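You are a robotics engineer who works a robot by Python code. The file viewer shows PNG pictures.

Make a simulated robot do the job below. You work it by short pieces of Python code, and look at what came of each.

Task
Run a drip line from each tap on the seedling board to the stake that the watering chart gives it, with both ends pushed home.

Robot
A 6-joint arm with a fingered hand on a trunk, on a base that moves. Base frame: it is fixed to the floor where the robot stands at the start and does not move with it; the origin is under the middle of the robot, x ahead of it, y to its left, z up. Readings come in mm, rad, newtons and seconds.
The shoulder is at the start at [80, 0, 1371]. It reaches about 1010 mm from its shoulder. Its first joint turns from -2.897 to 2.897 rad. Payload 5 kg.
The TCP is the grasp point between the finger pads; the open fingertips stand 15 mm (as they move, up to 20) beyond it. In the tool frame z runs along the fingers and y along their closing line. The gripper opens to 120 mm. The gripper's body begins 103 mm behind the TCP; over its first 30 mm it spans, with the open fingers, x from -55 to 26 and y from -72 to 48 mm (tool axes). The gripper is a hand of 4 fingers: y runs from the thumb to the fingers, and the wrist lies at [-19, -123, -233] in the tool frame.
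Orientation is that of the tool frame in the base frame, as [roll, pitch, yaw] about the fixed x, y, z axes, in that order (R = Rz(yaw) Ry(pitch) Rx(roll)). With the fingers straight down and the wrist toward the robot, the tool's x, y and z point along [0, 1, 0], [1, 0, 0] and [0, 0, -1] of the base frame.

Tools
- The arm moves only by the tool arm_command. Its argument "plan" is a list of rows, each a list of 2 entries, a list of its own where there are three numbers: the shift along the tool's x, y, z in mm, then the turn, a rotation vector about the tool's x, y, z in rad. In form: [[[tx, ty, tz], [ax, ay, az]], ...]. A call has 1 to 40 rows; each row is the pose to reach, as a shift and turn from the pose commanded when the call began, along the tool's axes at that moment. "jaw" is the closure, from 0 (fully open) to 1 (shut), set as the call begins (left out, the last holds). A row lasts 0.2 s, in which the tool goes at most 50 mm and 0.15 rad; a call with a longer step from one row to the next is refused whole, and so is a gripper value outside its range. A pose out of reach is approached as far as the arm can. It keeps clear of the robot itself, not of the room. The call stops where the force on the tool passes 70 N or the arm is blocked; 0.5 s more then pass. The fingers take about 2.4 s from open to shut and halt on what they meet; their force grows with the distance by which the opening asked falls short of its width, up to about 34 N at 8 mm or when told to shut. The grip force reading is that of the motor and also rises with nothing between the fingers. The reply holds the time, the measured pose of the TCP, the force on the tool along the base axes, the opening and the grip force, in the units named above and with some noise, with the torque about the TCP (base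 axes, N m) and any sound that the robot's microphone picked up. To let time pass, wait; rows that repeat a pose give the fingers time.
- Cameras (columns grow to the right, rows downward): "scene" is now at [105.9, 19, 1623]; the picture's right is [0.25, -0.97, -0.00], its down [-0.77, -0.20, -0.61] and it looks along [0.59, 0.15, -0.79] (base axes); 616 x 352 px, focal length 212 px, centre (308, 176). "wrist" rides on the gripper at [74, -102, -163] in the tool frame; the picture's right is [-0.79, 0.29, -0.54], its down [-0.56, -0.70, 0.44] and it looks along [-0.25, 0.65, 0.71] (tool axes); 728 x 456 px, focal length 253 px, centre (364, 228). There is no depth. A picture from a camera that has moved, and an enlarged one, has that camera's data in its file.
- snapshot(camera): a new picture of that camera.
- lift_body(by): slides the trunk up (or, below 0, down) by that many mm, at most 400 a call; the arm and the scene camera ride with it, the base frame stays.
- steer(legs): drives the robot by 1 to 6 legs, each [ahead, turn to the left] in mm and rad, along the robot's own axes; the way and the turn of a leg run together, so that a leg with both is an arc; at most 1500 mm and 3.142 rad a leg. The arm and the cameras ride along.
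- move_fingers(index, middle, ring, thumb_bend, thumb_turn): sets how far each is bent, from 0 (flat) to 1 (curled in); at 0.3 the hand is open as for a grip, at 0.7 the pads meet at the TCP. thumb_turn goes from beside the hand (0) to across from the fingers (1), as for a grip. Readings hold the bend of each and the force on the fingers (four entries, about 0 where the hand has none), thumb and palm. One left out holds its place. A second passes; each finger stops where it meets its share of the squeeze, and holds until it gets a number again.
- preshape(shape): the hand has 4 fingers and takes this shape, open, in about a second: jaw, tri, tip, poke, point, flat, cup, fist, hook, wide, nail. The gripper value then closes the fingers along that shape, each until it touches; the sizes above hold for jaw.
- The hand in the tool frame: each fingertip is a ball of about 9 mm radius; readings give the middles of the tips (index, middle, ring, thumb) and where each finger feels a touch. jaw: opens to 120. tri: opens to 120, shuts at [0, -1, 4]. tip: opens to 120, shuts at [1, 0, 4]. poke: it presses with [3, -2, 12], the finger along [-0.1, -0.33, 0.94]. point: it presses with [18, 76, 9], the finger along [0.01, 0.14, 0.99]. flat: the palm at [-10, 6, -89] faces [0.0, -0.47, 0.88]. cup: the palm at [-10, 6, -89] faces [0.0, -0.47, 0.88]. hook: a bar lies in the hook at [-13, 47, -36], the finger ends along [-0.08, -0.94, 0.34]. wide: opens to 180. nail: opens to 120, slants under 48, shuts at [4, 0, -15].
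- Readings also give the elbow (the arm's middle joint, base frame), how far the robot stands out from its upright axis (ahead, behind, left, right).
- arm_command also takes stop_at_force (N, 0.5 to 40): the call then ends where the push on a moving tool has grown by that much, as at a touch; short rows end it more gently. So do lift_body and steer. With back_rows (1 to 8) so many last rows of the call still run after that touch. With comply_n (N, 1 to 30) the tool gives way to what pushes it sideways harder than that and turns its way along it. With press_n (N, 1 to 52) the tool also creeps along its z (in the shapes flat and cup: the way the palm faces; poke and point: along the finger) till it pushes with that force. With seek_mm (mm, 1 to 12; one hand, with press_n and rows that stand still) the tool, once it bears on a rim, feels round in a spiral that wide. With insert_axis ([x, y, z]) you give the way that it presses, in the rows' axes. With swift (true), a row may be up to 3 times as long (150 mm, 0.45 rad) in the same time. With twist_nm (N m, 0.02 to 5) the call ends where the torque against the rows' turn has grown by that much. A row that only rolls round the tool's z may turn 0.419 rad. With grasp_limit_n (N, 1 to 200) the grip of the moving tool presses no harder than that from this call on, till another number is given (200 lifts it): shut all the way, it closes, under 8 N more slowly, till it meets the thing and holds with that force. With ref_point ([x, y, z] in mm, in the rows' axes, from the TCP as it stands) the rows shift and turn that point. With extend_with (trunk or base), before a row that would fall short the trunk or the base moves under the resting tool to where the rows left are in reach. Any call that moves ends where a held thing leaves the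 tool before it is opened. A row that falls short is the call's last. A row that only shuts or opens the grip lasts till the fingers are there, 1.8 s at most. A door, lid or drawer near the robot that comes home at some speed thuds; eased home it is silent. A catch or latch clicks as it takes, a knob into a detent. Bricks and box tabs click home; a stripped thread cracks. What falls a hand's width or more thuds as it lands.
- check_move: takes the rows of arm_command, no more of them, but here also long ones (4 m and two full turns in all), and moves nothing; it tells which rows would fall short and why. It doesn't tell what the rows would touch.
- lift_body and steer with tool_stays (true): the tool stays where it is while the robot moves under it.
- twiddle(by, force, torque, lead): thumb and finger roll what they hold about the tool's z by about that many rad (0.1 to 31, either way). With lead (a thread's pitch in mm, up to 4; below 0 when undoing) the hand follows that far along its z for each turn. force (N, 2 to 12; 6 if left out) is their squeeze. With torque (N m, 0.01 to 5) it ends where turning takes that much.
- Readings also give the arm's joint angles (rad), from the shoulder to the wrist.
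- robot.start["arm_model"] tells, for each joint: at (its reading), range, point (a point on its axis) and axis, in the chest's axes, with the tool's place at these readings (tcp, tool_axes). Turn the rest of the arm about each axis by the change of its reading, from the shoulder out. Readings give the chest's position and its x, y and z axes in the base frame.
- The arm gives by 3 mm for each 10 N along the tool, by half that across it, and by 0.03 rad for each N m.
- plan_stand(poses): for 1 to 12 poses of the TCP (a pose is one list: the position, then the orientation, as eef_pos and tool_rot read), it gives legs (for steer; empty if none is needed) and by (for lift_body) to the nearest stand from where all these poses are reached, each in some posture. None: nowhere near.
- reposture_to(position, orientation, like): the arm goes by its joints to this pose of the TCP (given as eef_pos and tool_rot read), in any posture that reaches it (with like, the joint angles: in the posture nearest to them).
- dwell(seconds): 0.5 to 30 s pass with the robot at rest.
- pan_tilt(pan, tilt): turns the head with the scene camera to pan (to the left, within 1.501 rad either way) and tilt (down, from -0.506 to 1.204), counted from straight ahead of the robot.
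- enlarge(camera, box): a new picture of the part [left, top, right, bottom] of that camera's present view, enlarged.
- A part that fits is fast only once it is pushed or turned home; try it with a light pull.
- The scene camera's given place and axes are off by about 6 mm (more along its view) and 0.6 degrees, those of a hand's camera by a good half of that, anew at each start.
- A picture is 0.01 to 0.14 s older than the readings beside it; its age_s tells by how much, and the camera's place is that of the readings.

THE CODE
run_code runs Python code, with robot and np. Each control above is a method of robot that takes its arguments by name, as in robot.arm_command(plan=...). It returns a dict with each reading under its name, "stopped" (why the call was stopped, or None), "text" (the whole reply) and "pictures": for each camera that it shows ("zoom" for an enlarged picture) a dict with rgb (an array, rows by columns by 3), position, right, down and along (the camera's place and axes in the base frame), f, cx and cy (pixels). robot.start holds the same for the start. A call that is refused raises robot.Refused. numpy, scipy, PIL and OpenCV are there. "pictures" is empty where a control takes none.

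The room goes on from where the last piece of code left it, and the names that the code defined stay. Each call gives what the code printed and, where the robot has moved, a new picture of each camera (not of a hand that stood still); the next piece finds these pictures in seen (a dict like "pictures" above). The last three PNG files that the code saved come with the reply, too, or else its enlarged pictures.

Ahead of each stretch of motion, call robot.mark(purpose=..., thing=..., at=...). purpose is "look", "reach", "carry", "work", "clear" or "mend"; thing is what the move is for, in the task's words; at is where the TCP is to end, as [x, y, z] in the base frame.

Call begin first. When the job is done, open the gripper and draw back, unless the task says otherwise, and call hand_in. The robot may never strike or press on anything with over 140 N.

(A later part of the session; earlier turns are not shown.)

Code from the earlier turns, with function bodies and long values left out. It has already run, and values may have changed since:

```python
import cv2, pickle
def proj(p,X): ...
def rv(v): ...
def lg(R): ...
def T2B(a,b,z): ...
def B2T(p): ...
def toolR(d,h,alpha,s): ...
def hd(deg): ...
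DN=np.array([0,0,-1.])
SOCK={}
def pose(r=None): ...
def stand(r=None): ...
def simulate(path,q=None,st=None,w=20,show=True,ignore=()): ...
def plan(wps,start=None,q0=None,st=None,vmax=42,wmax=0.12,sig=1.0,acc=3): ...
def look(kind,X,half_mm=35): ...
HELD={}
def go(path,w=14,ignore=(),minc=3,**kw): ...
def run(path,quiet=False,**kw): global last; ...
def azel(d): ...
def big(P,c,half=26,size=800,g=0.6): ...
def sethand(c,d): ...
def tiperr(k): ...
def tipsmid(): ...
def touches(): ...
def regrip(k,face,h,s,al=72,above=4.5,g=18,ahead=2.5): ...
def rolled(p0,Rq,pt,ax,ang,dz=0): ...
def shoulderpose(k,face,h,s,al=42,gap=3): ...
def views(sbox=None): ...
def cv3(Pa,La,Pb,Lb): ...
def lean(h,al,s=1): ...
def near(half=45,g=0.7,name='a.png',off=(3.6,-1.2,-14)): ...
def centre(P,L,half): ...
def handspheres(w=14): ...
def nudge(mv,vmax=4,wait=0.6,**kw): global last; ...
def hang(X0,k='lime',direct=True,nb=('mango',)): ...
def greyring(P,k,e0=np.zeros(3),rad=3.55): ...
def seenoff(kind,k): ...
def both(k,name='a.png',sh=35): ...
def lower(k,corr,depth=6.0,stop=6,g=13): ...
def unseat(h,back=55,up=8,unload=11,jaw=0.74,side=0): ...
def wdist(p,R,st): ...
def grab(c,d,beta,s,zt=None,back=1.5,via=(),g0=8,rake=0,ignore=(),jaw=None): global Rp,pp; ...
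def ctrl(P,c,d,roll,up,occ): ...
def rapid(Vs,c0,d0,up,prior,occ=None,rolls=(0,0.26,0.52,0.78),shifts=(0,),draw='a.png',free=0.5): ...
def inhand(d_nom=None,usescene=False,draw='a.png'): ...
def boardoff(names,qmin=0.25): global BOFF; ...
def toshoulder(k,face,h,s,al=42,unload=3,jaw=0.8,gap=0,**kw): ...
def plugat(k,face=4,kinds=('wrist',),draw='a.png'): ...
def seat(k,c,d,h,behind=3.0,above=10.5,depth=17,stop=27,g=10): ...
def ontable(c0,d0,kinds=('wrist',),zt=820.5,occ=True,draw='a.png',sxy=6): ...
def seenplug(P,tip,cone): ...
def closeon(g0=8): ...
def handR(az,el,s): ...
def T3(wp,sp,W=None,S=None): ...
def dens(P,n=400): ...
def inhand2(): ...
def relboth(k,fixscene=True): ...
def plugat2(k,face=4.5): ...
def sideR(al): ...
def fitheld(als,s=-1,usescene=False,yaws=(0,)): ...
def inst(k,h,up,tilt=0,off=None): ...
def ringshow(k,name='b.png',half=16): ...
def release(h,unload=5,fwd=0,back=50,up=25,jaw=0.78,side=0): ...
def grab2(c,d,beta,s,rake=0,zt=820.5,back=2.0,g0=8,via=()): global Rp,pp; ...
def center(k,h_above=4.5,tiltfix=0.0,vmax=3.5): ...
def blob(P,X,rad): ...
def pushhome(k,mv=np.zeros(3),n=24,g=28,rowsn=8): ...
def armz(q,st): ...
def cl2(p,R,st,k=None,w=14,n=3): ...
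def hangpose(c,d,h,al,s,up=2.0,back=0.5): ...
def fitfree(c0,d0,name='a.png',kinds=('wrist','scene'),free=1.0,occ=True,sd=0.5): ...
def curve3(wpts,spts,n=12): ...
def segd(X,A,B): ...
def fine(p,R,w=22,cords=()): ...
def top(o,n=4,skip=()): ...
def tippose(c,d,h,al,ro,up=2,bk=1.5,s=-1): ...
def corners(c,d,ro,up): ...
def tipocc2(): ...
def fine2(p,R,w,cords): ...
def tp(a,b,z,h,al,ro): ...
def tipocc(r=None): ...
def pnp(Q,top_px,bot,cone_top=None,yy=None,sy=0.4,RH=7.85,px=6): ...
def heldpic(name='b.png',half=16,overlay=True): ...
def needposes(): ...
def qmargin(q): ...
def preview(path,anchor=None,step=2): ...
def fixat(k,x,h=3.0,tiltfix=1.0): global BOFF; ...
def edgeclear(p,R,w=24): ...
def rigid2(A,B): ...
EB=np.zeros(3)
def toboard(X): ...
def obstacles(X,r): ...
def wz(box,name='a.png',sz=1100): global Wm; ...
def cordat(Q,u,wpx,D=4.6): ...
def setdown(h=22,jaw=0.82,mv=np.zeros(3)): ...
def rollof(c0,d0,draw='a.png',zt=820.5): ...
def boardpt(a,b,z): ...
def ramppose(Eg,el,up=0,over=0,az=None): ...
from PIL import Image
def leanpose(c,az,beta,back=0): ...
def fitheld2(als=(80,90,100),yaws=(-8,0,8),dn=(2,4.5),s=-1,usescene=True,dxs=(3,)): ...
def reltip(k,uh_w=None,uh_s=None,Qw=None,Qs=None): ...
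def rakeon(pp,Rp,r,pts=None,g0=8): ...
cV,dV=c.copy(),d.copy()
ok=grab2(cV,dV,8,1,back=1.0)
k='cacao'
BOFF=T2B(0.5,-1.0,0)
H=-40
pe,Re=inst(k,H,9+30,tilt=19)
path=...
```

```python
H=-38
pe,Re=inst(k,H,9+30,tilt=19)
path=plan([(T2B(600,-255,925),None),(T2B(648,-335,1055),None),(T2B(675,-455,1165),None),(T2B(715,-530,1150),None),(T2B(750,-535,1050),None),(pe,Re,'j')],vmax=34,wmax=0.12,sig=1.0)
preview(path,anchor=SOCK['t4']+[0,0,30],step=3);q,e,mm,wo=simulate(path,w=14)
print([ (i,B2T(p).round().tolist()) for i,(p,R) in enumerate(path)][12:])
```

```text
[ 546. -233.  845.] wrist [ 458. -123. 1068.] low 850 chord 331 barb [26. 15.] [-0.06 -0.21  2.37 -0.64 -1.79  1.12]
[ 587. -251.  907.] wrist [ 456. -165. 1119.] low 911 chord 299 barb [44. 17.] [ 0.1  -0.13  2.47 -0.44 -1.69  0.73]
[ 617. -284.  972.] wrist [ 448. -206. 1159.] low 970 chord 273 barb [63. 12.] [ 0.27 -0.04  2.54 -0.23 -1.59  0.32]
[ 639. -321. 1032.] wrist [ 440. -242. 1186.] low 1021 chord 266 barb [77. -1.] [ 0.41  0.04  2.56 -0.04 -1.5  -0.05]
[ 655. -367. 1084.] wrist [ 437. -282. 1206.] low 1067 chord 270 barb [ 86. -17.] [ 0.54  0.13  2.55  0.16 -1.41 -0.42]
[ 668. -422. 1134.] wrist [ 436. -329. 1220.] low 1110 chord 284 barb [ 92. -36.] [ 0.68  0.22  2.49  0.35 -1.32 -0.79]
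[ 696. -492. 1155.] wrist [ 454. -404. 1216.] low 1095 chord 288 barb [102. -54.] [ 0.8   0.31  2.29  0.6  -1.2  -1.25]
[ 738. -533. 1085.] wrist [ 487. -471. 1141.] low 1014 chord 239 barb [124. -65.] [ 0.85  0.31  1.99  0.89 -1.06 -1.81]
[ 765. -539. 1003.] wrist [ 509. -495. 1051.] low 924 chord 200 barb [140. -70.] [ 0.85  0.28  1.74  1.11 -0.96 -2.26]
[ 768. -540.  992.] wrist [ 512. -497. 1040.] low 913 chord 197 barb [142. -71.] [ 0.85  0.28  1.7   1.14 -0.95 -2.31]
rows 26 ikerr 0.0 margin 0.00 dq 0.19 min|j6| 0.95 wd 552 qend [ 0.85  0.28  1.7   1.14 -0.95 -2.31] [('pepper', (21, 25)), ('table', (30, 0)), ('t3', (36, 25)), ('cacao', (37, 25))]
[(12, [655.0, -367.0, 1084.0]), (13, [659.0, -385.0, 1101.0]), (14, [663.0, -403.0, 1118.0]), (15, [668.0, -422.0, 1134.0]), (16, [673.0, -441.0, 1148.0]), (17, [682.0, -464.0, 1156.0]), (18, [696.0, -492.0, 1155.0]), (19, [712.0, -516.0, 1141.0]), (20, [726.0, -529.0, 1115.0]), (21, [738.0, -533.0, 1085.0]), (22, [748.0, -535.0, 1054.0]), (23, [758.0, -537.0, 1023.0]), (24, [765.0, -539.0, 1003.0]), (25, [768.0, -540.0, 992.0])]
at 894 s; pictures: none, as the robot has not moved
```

```python
p1,R1=inst(k,H,9+110,tilt=19);p1=p1+T2B(-15,0,0)
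path=plan([(T2B(605,-255,925),None),(T2B(660,-338,1055),None),(T2B(684,-455,1165),None),(T2B(720,-525,1150),None),(p1,R1,'j')],vmax=34,wmax=0.12,sig=1.0)
robot.mark(purpose='carry',thing='free end of the line from tap 4 to the cacao stake',at=pe.round().tolist())
go(path+[path[-1]],w=14,grasp_limit_n=20);touches()
W,Sm=views([340,110,580,290])
```

```text
rows 25 ikerr 0.0 margin 0.03 dq 0.21 min|j6| 1.07 wd 508 qend [ 0.87  0.34  1.87  1.04 -1.07 -2.09] [('table', (30, 0)), ('pepper', (82, 24)), ('pipe', (92, 0)), ('board', (93, 0))]
t 899.2 T [ 753.99 -543.55 1070.1 ] F [0.1, -1.0, 0.7] Tq [0.01, 0.01, 0.02] w 4.7 gf 19.7 ff [18.7, 0.1, 0.0, 0.0, 18.8, 0.0] tips [8.6, 10.2, -15.1] [0.2, -15.0, -15.8] q [0.874, 0.342, 0.0, 1.868, 1.038, -1.068, -2.089] stop: None
   > touch: [[6.6, 5.2, -16.5], -, -, [2.2, -9.3, -15.5]]
   > joints allow a turn about the tool's z of: [1.222, -1.571]
   miss [ 0.65 -3.74 -2.24] [0.38 0.01 0.09]
   touch offsets [-2.  -5.  -1.4] [2.  5.7 0.3]
at 899 s; pictures: scene, wrist, w.png, s.png
```

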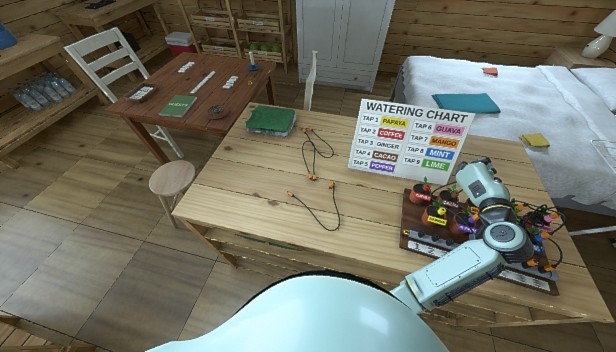

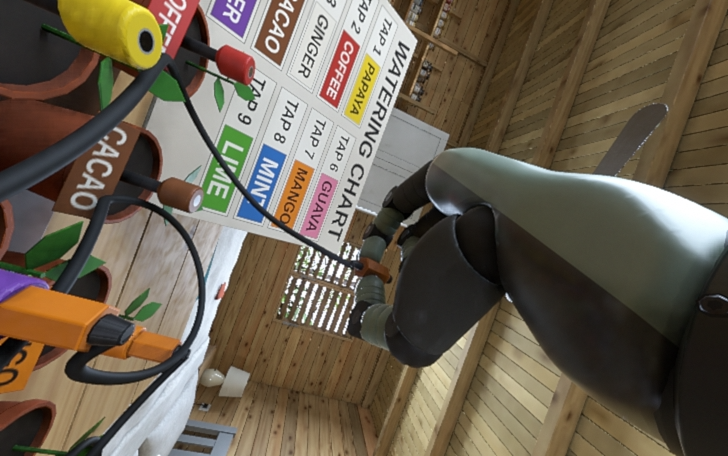

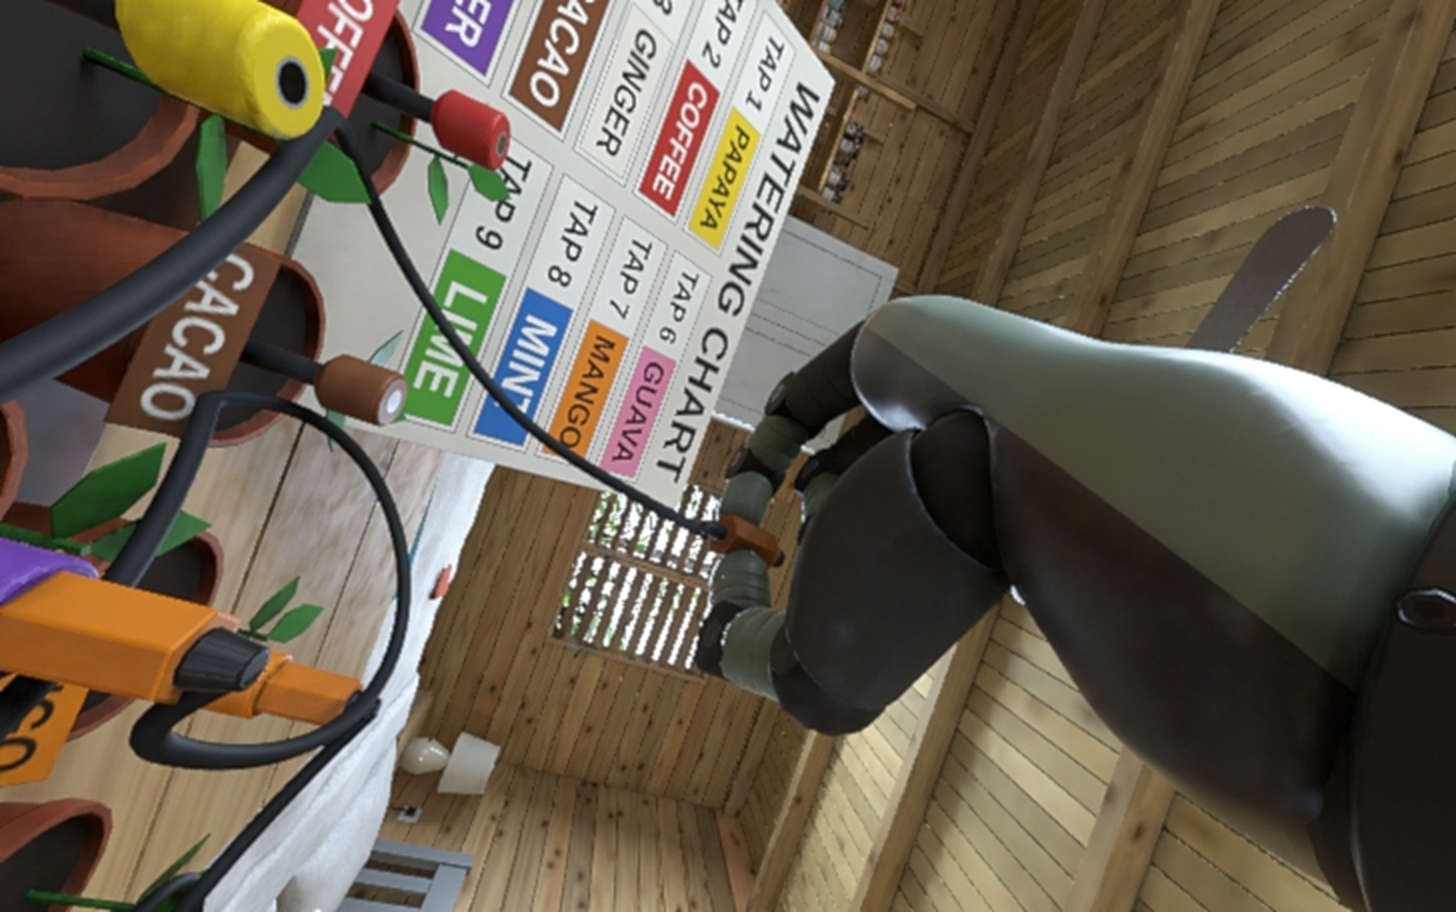

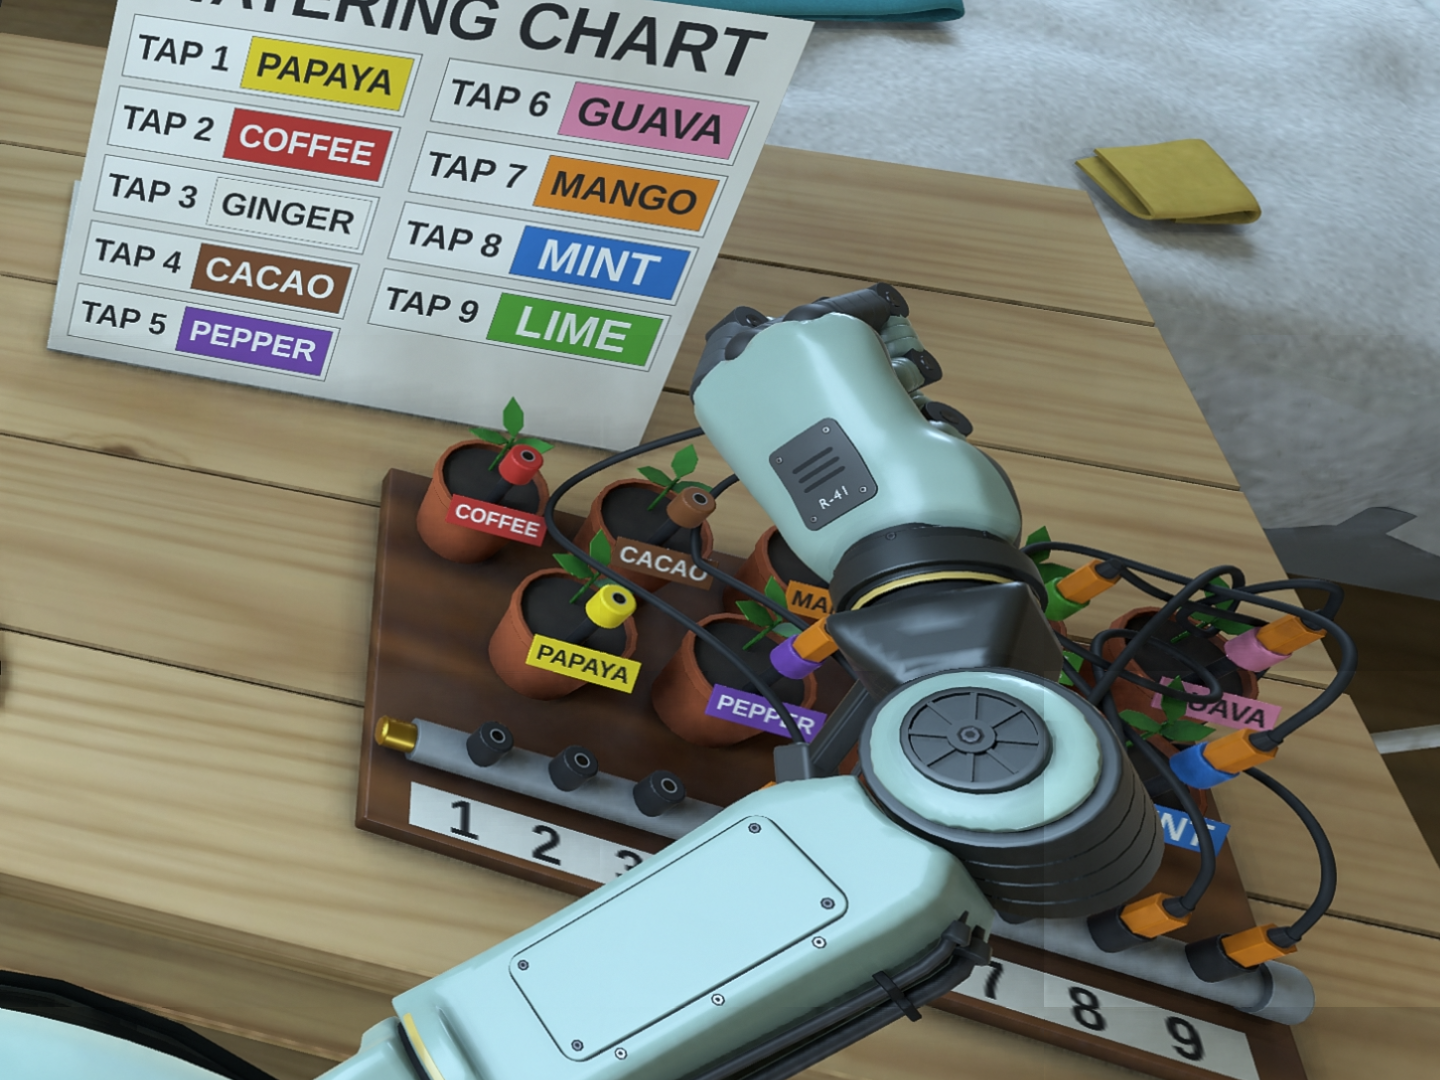

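```python
p,R=pose();V=look('wrist',tipsmid(),34);Q=big(V,tipsmid(),30,1000,0.5);Image.fromarray(Q['show']).save('b.png')
fitheld2(als=(80,95,110),yaws=(0,12,22),dn=(0,),s=-1,usescene=False,dxs=(-2,))
```

```text
[0.38, 0.38, 0.39, 0.39, 0.43] held c [  5.12  -1.54 -15.53] rel. tips [ 0.72  0.86 -0.08] alpha -112.5 yaw -5.2 roll 13 score 0.43 off [0. 0.] tip [-13.29  -3.36 -23.15]
at 899 s; pictures: b.png, a.png
```

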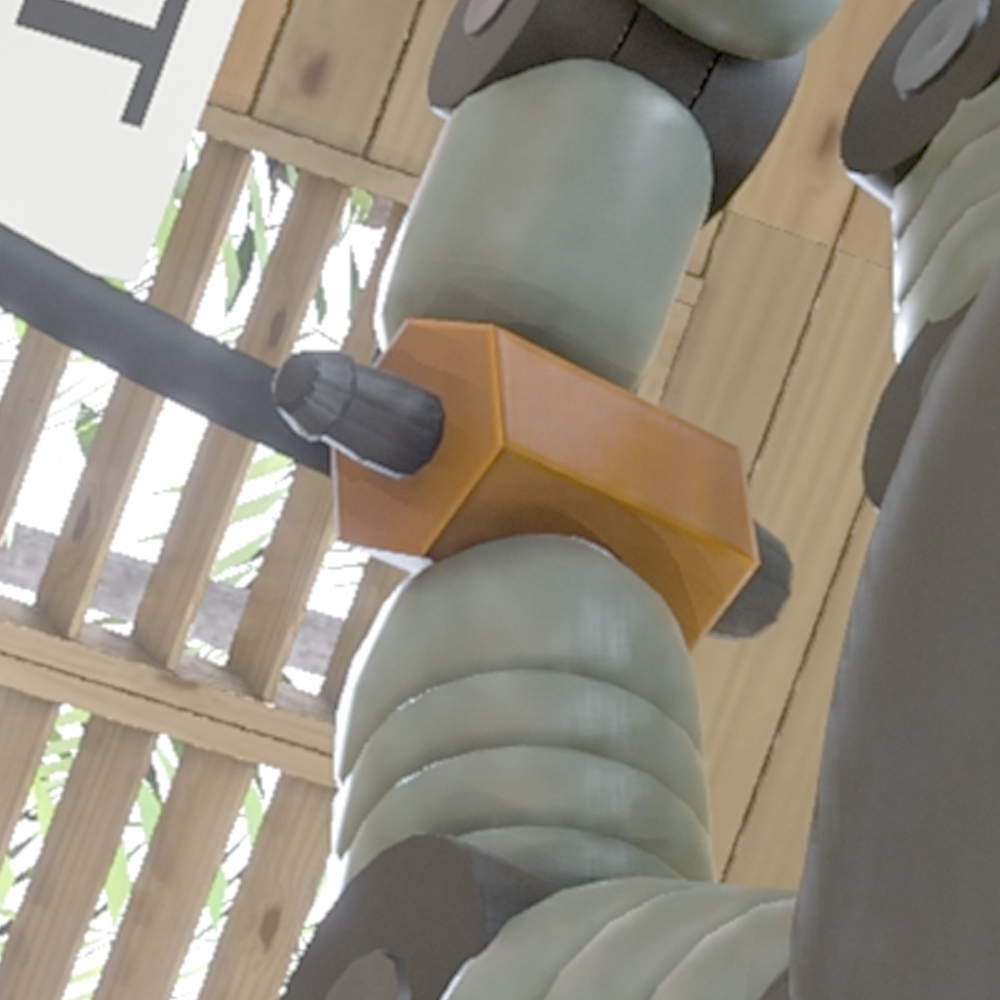

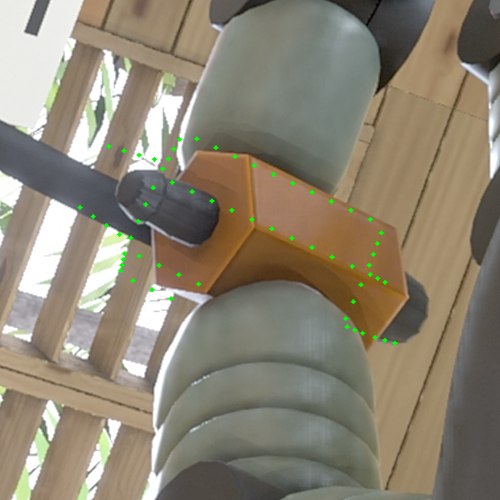

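```python
fitheld2(als=(98,108,118),yaws=(-22,-14,-6),dn=(0,),s=1,usescene=False,dxs=(-2,))
p,R=pose();print('dir',azel(R@HELD['d']))
W0=W
wp=[(0,370),(120,305),(230,225),(300,150),(328,115),(350,140),(385,220),(430,310),(500,400),(600,480),(690,525)]
sp=[(795,730),(765,680),(720,640),(680,615),(640,592),(590,560),(555,525),(555,495),(590,470),(650,445),(695,432)]
for X in curve3(wp,sp): print(B2T(X))
Pw=look('wrist',SOCK[k],25);e=greyring(Pw,k,BOFF);print('wrist ring',B2T(e[0]),e[1:])
Ps=look('scene',SOCK[k],40);e4=greyring(Ps,k,EB);print('scene ring',B2T(e4[0]),e4[1:])
```

```text
[0.81, 0.81, 0.81, 0.81, 0.82] held c [  2.91  -1.68 -17.72] rel. tips [-1.49  0.72 -2.27] alpha 102.5 yaw -16.7 roll 47 score 0.81 off [0. 0.] tip [ 21.61  -7.43 -21.86]
dir (np.float64(160.8), np.float64(-65.0))
[ 570.05 -504.41 1012.52]
[ 599.53 -502.41 1001.36]
[ 627.85 -495.46  985.26]
[ 676.21 -512.02  929.71]
[ 668.33 -477.45  955.36]
[ 704.29 -469.24  925.99]
[ 750.09 -469.33  892.23]
[ 869.94 -534.68  770.42]
[ 775.14 -479.52  921.19]
[ 781.84 -502.63  946.63]
[ 779.27 -516.38  968.08]
wrist ring [-0.97 -2.26  0.  ] (np.float64(0.9305555555555556), np.float64(3.27342858368116))
scene ring [ 0.67 -1.36  0.  ] (np.float64(1.0), np.float64(3.142004797930943))
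at 899 s; pictures: a.png
```

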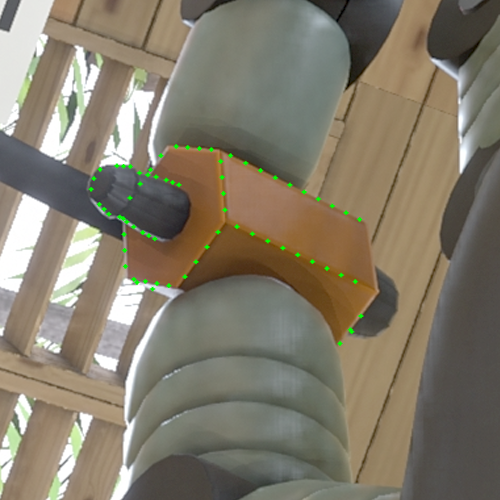

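```python
def handR(h,pitch,roll,s=1):
    R=toolR(DN,hd(h),np.radians(90-pitch),s);return R@rv(np.array([0,0,np.radians(roll)]))
def tipat(k,R,up): return SOCK[k]+BOFF+[0,0,up]-R@(HELD['c']+20*HELD['d'])
BOFF=T2B(0,-1.7,0)
for H_ in (-33,-38,-44):
  for pitch in (9,13):
    for ro_ in (0,6,10):
        R=handR(H_,pitch,ro_);p=tipat(k,R,-2);p2=SOCK[k]+BOFF+[0,0,11]-R@HELD['c']
        print(H_,pitch,ro_,'dir',np.round(azel(R@HELD['d'])),'entry',cl2(p,R,stand(),k=k,w=12)[1],'seated',cl2(p2,R,stand(),k=k,w=12,n=2)[1])
```

```text
-33 9 0 dir [-174.  -63.] entry [('papaya', 6.0), ('coffee', 12.4), ('pepper', 14.1)] seated [('papaya', 1.1), ('pepper', 7.0)]
-33 9 6 dir [175. -66.] entry [('t3', 4.9), ('papaya', 6.3), ('pepper', 12.3)] seated [('papaya', 0.9), ('pepper', 7.2)]
-33 9 10 dir [166. -68.] entry [('t3', -0.7), ('papaya', 6.3), ('pepper', 11.3)] seated [('papaya', 0.8), ('t3', 3.8)]
-33 13 0 dir [-178.  -60.] entry [('papaya', 12.1), ('coffee', 14.2), ('pepper', 14.9)] seated [('pepper', 7.1), ('papaya', 7.6)]
-33 13 6 dir [171. -63.] entry [('papaya', 12.4), ('pepper', 12.7), ('t3', 14.5)] seated [('pepper', 7.3), ('papaya', 7.4)]
-33 13 10 dir [163. -64.] entry [('t3', 8.7), ('pepper', 11.7), ('papaya', 12.6)] seated [('papaya', 7.3), ('pepper', 7.7)]
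-38 9 0 dir [-179.  -63.] entry [('papaya', 6.3), ('coffee', 11.2), ('t3', 13.6)] seated [('papaya', 1.1), ('coffee', 11.1)]
-38 9 6 dir [170. -66.] entry [('papaya', 5.5), ('t3', 5.6), ('pepper', 15.3)] seated [('papaya', 0.9), ('t3', 9.4)]
-38 9 10 dir [161. -68.] entry [('t3', 2.0), ('papaya', 4.4), ('t2', 11.7)] seated [('papaya', -0.4), ('t3', 6.9)]
-38 13 0 dir [177. -60.] entry [('papaya', 12.5), ('coffee', 13.7), ('pepper', 17.5)] seated [('papaya', 7.6), ('pepper', 11.2)]
-38 13 6 dir [166. -63.] entry [('papaya', 12.3), ('t3', 15.4), ('pepper', 15.5)] seated [('papaya', 7.4), ('pepper', 11.6)]
-38 13 10 dir [158. -64.] entry [('papaya', 11.2), ('t3', 11.2), ('pepper', 14.6)] seated [('papaya', 6.7), ('pepper', 11.6)]
-44 9 0 dir [175. -63.] entry [('papaya', 7.0), ('coffee', 8.9), ('t2', 17.8)] seated [('papaya', 1.4), ('coffee', 8.4)]
-44 9 6 dir [164. -66.] entry [('papaya', 5.5), ('t2', 6.7), ('t3', 13.0)] seated [('papaya', 0.1), ('t2', 9.3)]
-44 9 10 dir [155. -68.] entry [('t2', -0.4), ('papaya', 4.3), ('t3', 12.0)] seated [('papaya', -1.2), ('t2', 2.5)]
-44 13 0 dir [171. -60.] entry [('coffee', 11.8), ('papaya', 13.8), ('pepper', 21.4)] seated [('papaya', 7.8), ('coffee', 10.6)]
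-44 13 6 dir [160. -63.] entry [('papaya', 12.2), ('t2', 15.3), ('coffee', 17.1)] seated [('papaya', 7.5), ('coffee', 13.6)]
-44 13 10 dir [152. -64.] entry [('t2', 8.2), ('papaya', 11.1), ('pepper', 18.4)] seated [('papaya', 6.2), ('t2', 9.9)]
at 899 s; pictures: none, as the robot has not moved
```

```python
H=-38;Re=handR(H,11,4);pe=tipat(k,Re,15)
path=plan([(pe+T2B(-3,0,35),Re),(pe,Re)],vmax=15,wmax=0.06,sig=0.7)
go(path+[path[-1]],w=12,grasp_limit_n=13);touches()
fitheld2(als=(100,108),yaws=(-18,-10),dn=(0,),s=1,usescene=False,dxs=(-1.5,))
p,R=pose();print('dir',azel(R@HELD['d']),'tiperr',B2T(tiperr(k)))
W,Sm=views([340,110,580,290])
```

```text
rows 10 ikerr 0.0 margin 0.61 dq 0.04 min|j6| 0.96 wd 558 qend [ 0.84  0.28  1.68  1.12 -0.96 -2.39] [('pepper', (20, 9)), ('cacao', (23, 8)), ('papaya', (26, 8)), ('t3', (27, 8))]
t 901.4 T [ 773.27 -539.5   978.95] F [0.3, -0.2, 0.4] Tq [0.02, -0.02, 0.01] w 4.6 gf 12.9 ff [14.1, 0.0, 0.1, 0.0, 14.3, 0.1] tips [7.3, 10.4, -14.7] [1.2, -16.0, -15.7] q [0.838, 0.281, 0.0, 1.688, 1.114, -0.958, -2.382] stop: None
   > touch: [[6.1, 3.5, -15.5], -, -, [3.3, -8.6, -15.0]]
   > joints allow a turn about the tool's z of: [1.222, -1.571]
   miss [ 1.08 -1.89  1.24] [0.12 0.01 0.07]
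   touch offsets [-1.2 -6.9 -0.8] [2.1 7.4 0.7]
[0.32, 0.36, 0.37, 0.37] held c [  1.93  -1.09 -15.41] rel. tips [-2.32  1.71 -0.21] alpha 97.4 yaw -7.9 roll 44 score 0.36 off [0. 0.] tip [ 21.58  -3.84 -17.96]
dir (np.float64(154.0), np.float64(-71.2)) tiperr [ 6.35 -1.44 15.79]
at 901 s; pictures: scene, wrist, a.png, w.png, s.png
```

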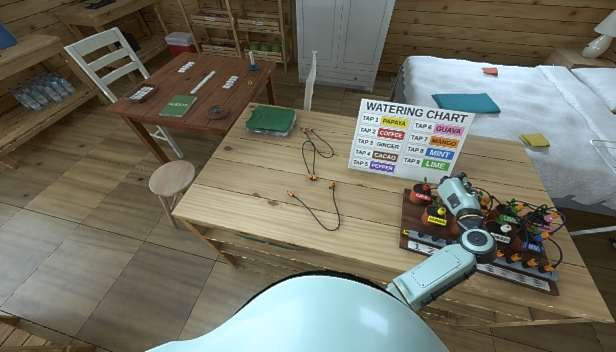

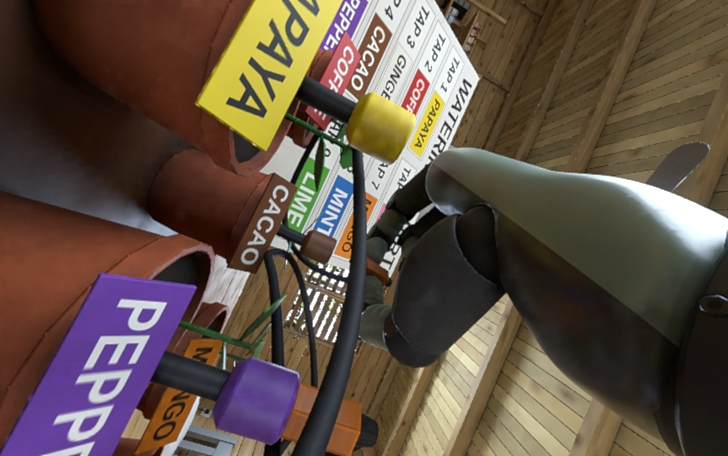

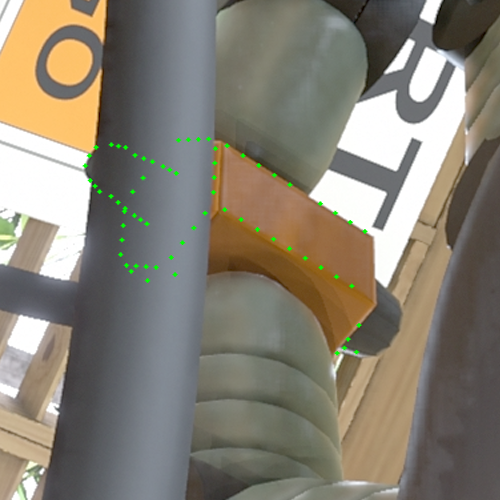

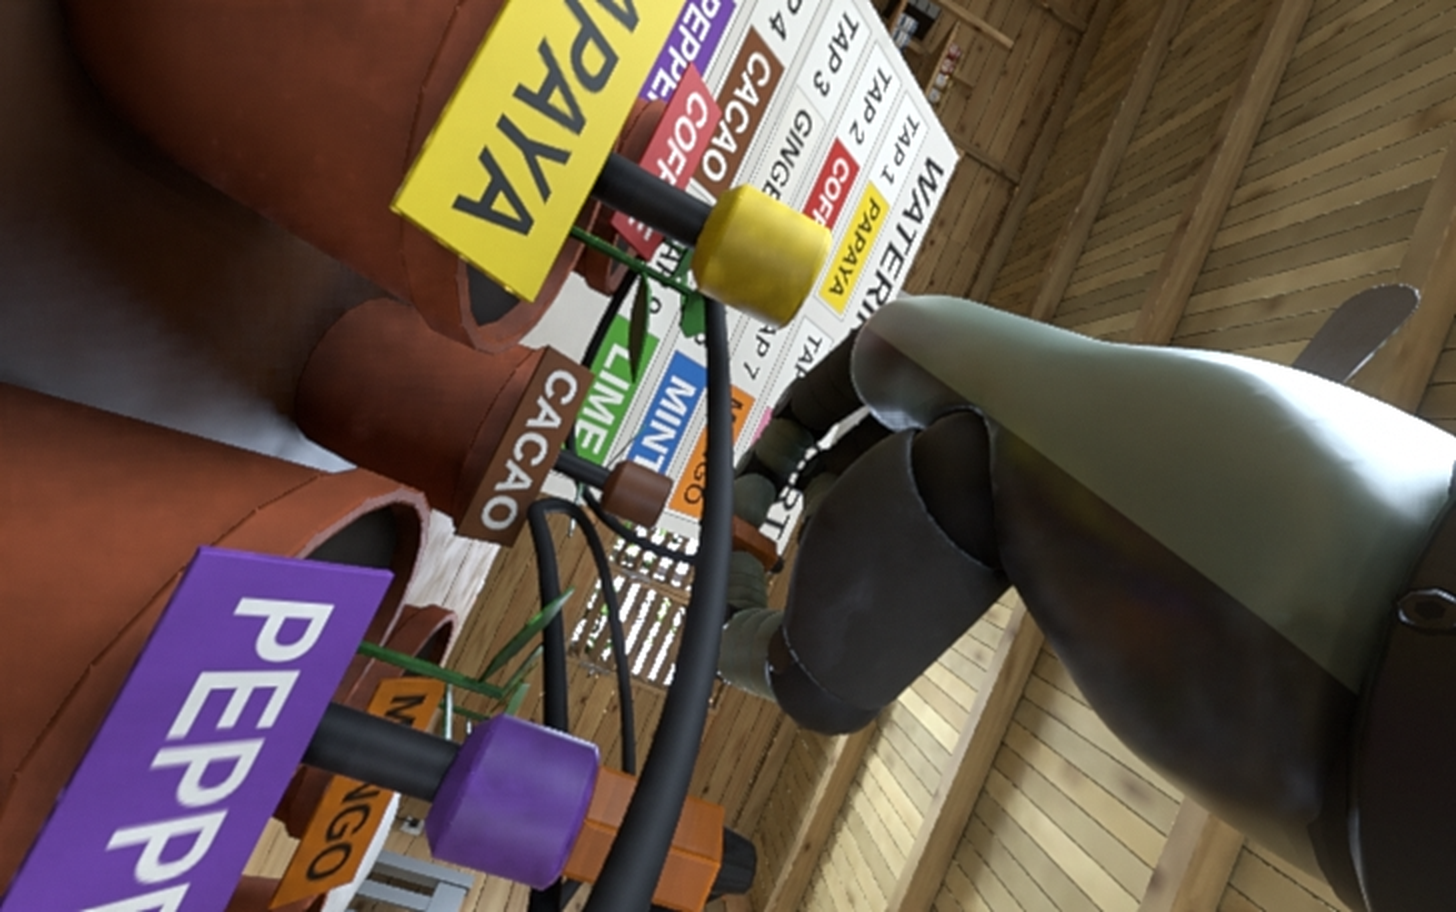

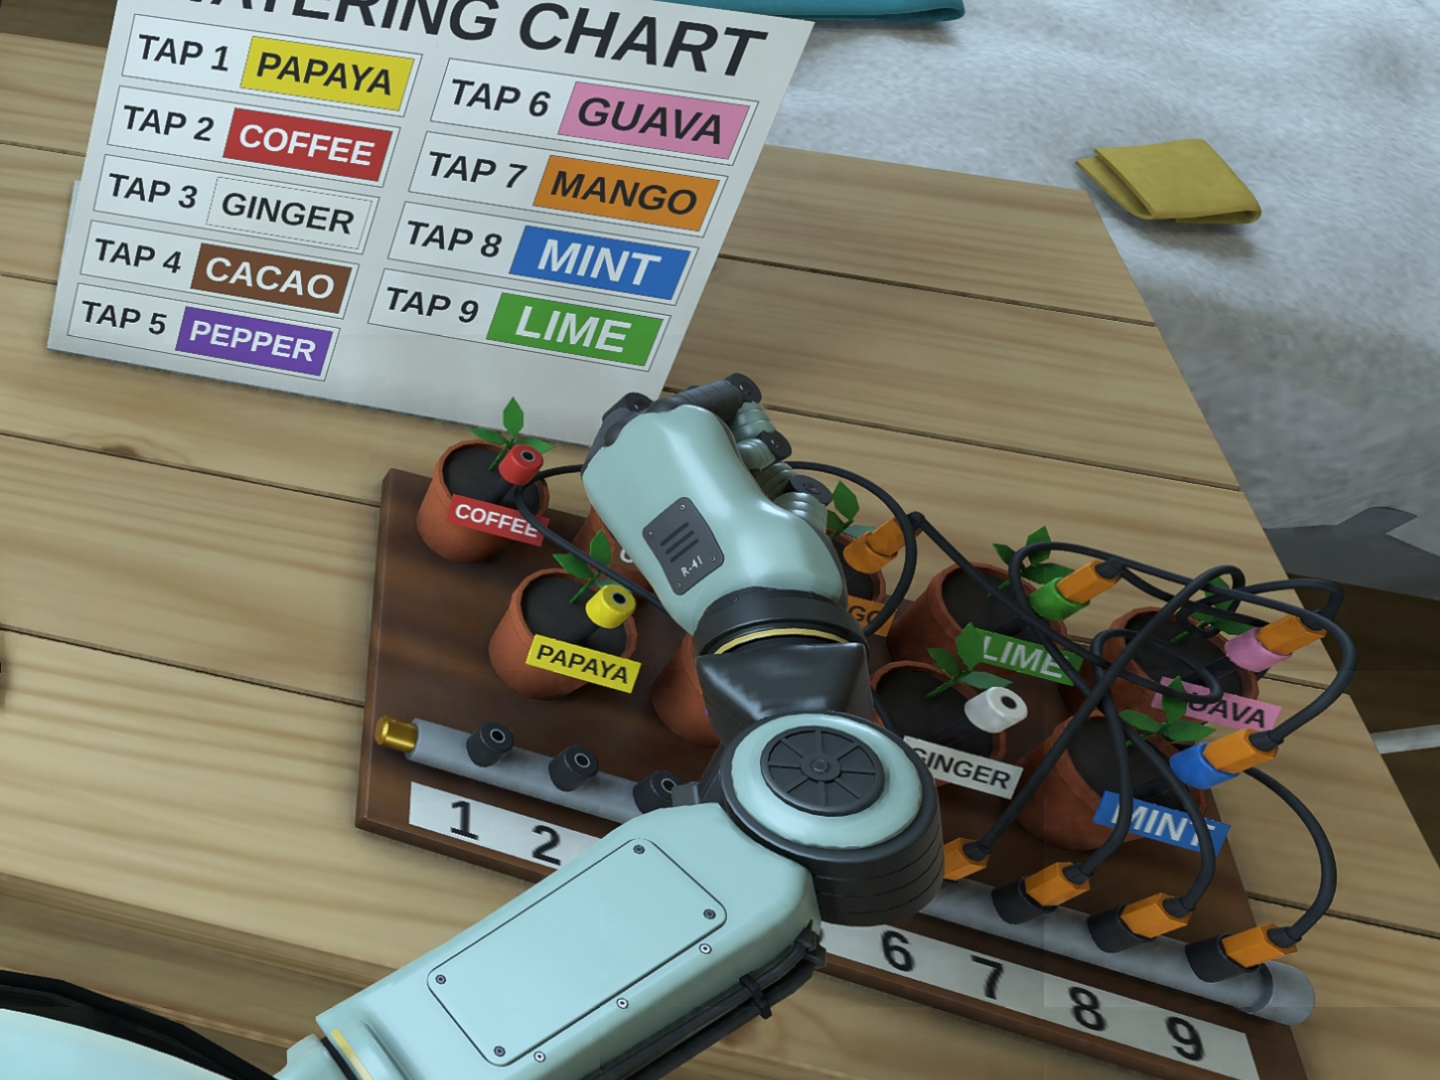

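```python
pn,Rn=pose();mv=-tiperr(k)+[0,0,5.0]+T2B(1,0,0)
robot.mark(purpose='work',thing='drip line end into the cacao stake',at=(SOCK[k]+[0,0,11]-Rn@HELD['c']).round().tolist())
nudge(mv,vmax=3.5,wait=0.4)
fitheld2(als=(96,104),yaws=(-15,-8),dn=(0,),s=1,usescene=False,dxs=(-1.5,))
boardoff([k,'papaya','pepper'])
p,R=pose();print('dir',azel(R@HELD['d']),'tiperr',B2T(tiperr(k)))
Pw=look('wrist',SOCK[k]+[0,0,6],28);Qa=big(Pw,SOCK[k]+[0,0,6],24,1000,0.5);im=Qa['show'].copy()
for z_ in (0,-8):
  for t in np.arange(0,6.28,0.2): u=proj(Qa,SOCK[k]+BOFF+10*np.array([np.cos(t),np.sin(t),0])+[0,0,z_]);cv2.circle(im,(int(u[0]),int(u[1])),2,(255,0,0),-1)
u=proj(Qa,SOCK[k]+BOFF);cv2.circle(im,(int(u[0]),int(u[1])),4,(255,0,0),-1)
tip=p+R@(HELD['c']+20*HELD['d']);u=proj(Qa,tip);cv2.circle(im,(int(u[0]),int(u[1])),5,(0,255,0),1)
Image.fromarray(im).save('b.png')
```

```text
moved [ -5.39   2.3  -11.21] F [0.1, 0.2, -0.2] None
[0.49, 0.69, 0.69, 0.69] held c [  2.89  -2.56 -17.58] rel. tips [-1.36  0.24 -2.38] alpha 100.0 yaw -9.7 roll 40 score 0.69 off [0. 0.] tip [ 22.31  -5.92 -20.99]
  board offset [ 0.52 -2.56  0.  ] [('cacao', np.float64(-2.5), np.float64(-0.01), np.float64(1.13), 84), ('papaya', np.float64(-2.8), np.float64(-0.23), np.float64(0.65), 112)]
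dir (np.float64(157.4), np.float64(-68.4)) tiperr [-3.26  2.11  4.31]
at 903 s; pictures: scene, wrist, a.png, b.png
```

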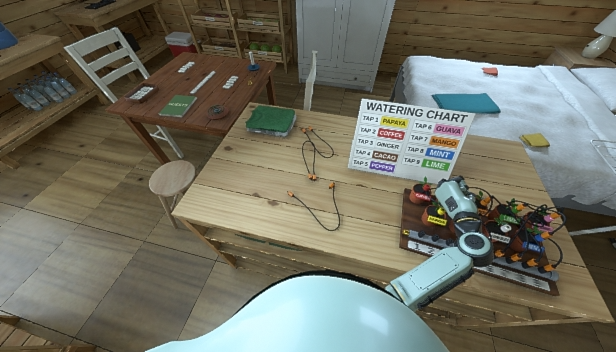

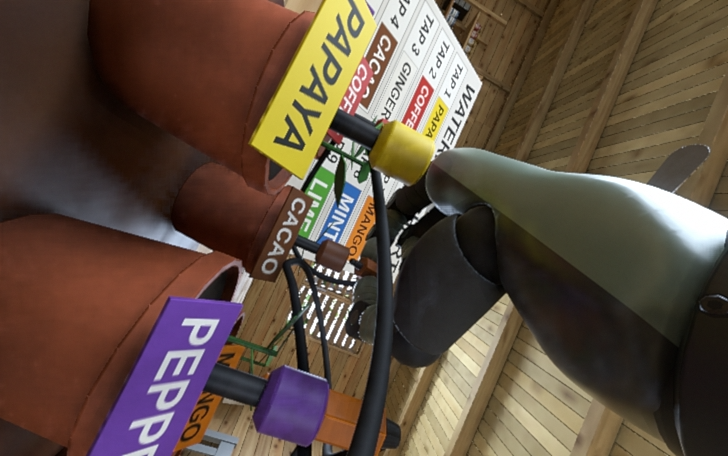

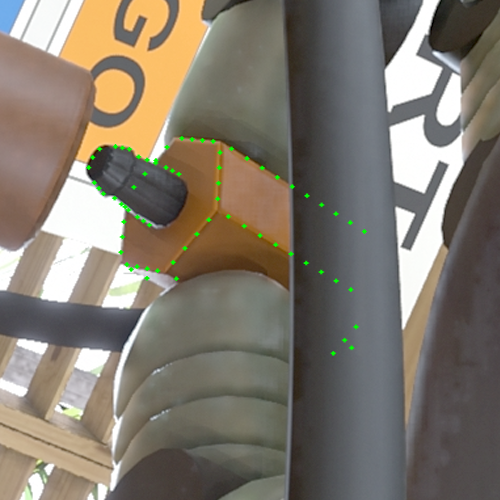

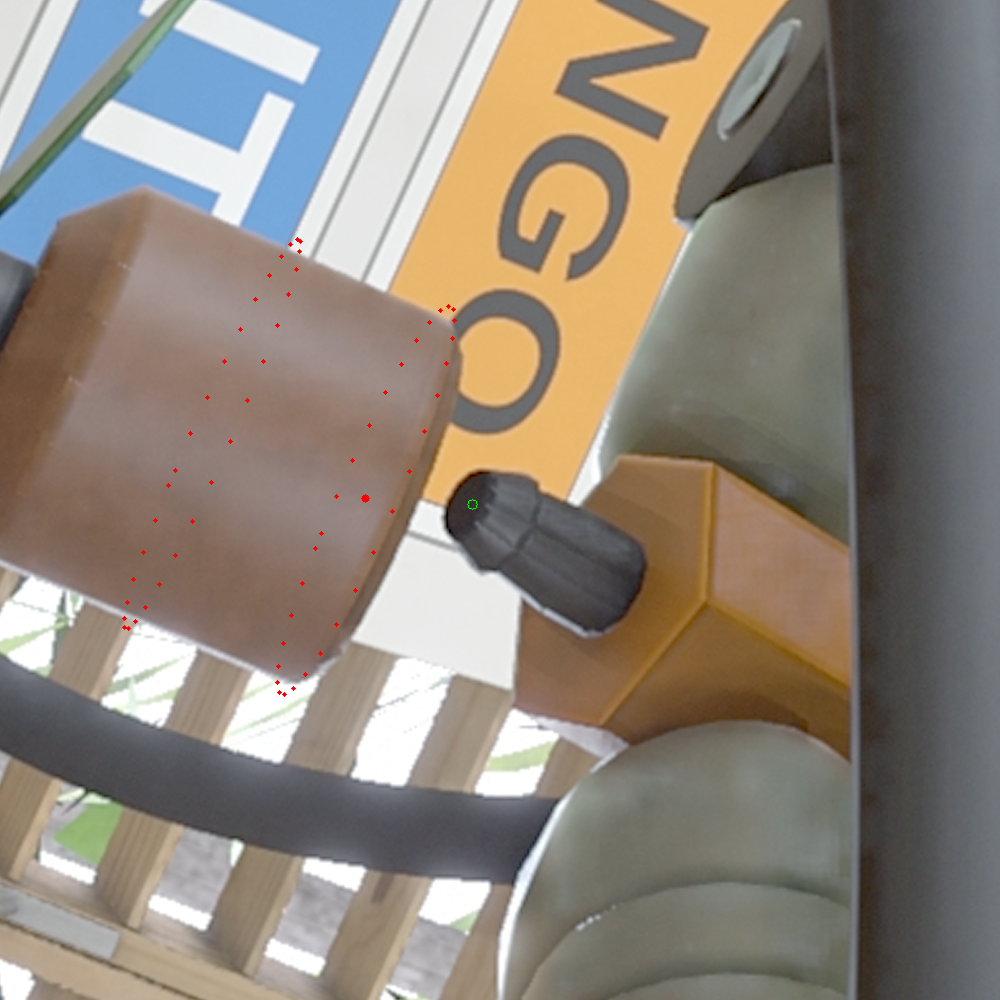

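```python
p,R=pose();ray_=(p+R@HELD['c'])-HELD['Vs'][0]['position'];ray_/=np.linalg.norm(ray_)
HELD['c']=HELD['c']+R.T@ray_*1.8;BOFF=BOFF+[0,0,0.6];print(B2T(tiperr(k)))
corr=-tiperr(k)*[1,1,0];pn,Rn=pose()
run([(pn+corr*f_-[0,0,z_],Rn) for f_,z_ in ((0.5,0.5),(0.95,1.3),(1,2.6),(1,4),(1,5.4),(1,6.8),(1,8),(1,8.6),(1,8.6))],stop_at_force=4,grasp_limit_n=13)
print('tip',B2T(tiperr(k)));touches()
def capview(k,name='b.png'):
    p,R=pose();Pw=look('wrist',SOCK[k]+[0,0,6],28);Qa=big(Pw,SOCK[k]+[0,0,6],24,1000,0.5);im=Qa['show'].copy()
    for t in np.arange(0,6.28,0.2): u=proj(Qa,SOCK[k]+BOFF+9.5*np.array([np.cos(t),np.sin(t),0]));cv2.circle(im,(int(u[0]),int(u[1])),2,(255,0,0),-1)
    u=proj(Qa,SOCK[k]+BOFF);cv2.circle(im,(int(u[0]),int(u[1])),4,(255,0,0),-1)
    for t in (20,11): u=proj(Qa,p+R@(HELD['c']+t*HELD['d']));cv2.circle(im,(int(u[0]),int(u[1])),5,(0,255,0),1)
    Image.fromarray(im).save(name);return Qa
Qa=capview(k)
```

```text
[-1.53  1.91  4.17]
t 905.1 T [ 768.1  -538.91  961.52] F [0.2, 0.6, 2.9] Tq [0.01, 0.03, -0.02] w 4.6 gf 13.1 ff [14.3, 0.0, 0.0, 0.0, 14.0, 0.1] tips [7.3, 10.4, -14.7] [1.2, -16.0, -15.7] q [0.845, 0.265, 0.0, 1.662, 1.143, -0.948, -2.431] stop: stopped in row 9: the force on the tool changed by as much as was asked; the commanded pose now lies on the row's line, as far along as the tool got
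   > touch: [[6.6, 4.4, -15.3], -, -, [2.3, -8.6, -14.8]]
   > joints allow a turn about the tool's z of: [1.222, -1.571]
   > stopped in row 9: the force on the tool changed by as much as was asked; the commanded pose now lies on the row's line, as far along as the tool got
   miss [-1.31  0.2   2.38] [-0.02  0.09  0.08]
tip [-1.35  0.18 -2.02]
   touch offsets [-0.7 -6.  -0.6] [1.1 7.4 0.9]
at 905 s; pictures: scene, wrist, b.png
```

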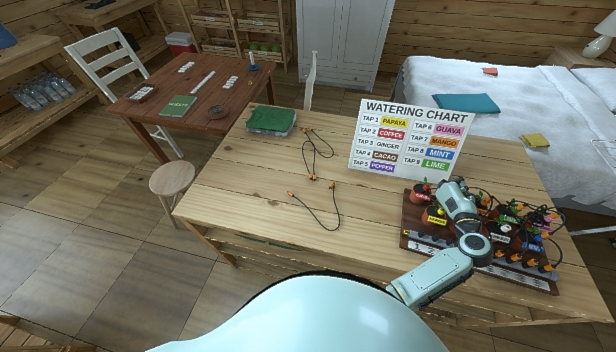

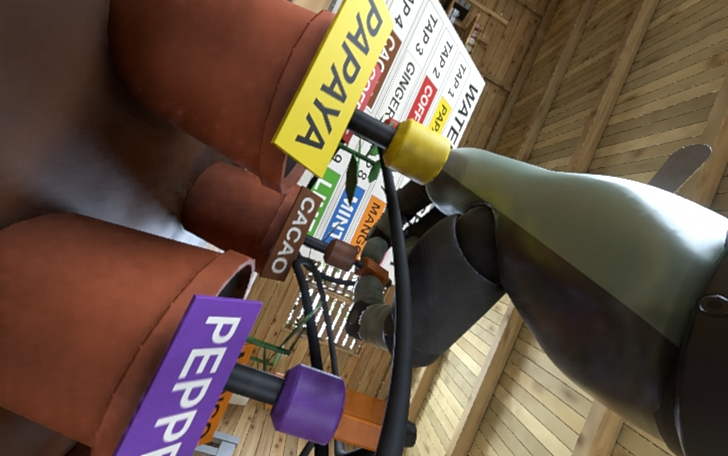

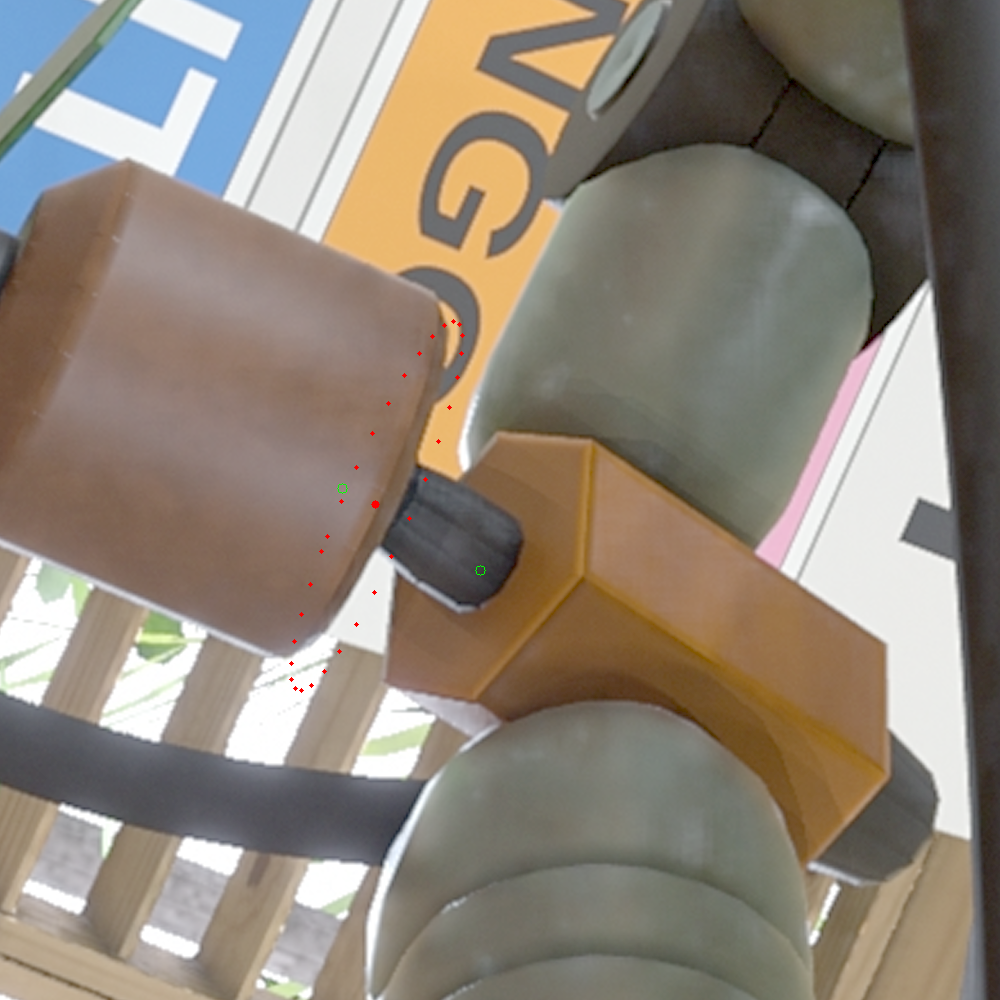

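```python
BOFF=BOFF+T2B(-0.6,0.1,-0.4)
pn,Rn=pose();g_=HELD['c']+2*HELD['d'];G0=pn+Rn@g_;G1=SOCK[k]+BOFF;G1[2]=G0[2];print('move',B2T(G1-G0))
R1=handR(H,14,3);path=[]
for t in (0.12,0.3,0.5,0.7,0.88,1,1,1):
    R=rv(lg(R1@Rn.T)*t)@Rn;path.append((G0+(G1-G0)*t-R@g_,R))
run(path,press_n=4,insert_axis=(Rn.T@DN).tolist(),grasp_limit_n=8);touches()
fitheld2(als=(76,86),yaws=(-8,0),dn=(0,),s=1,usescene=False,dxs=(-1.5,))
p,R=pose();print('dir',azel(R@HELD['d']),'tiperr',B2T(tiperr(k)));Qa=capview(k)
```

```text
move [-5.41  2.47  0.  ]
t 907.0 T [ 764.06 -535.97  959.9 ] F [3.3, 0.1, 3.3] Tq [0.05, 0.01, -0.02] w 4.1 gf 8.6 ff [10.6, 0.1, 0.1, 0.0, 8.7, 0.0] tips [5.8, 11.3, -14.2] [1.2, -16.0, -15.7] q [0.845, 0.267, 0.0, 1.695, 1.075, -0.99, -2.353] stop: None
   > mean force: [2.81, 0.98, 3.62]
   > touch: [[4.5, 4.5, -14.1], -, -, [1.2, -8.4, -15.0]]
   > joints allow a turn about the tool's z of: [1.222, -1.396]
   miss [ 1.3   0.41 -0.73] [-0.12 -0.23 -0.3 ]
   touch offsets [-1.3 -6.8  0.1] [0.  7.6 0.7]
[0.37, 0.45, 0.49, 0.49] held c [  1.05  -1.2  -15.71] rel. tips [-2.45  1.15 -0.76] alpha 89.1 yaw -7.4 roll 40 score 0.48 off [0. 0.] tip [ 20.88  -3.79 -15.38]
dir (np.float64(161.1), np.float64(-76.4)) tiperr [-1.49  1.49 -2.29]
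at 907 s; pictures: scene, wrist, a.png, b.png
```

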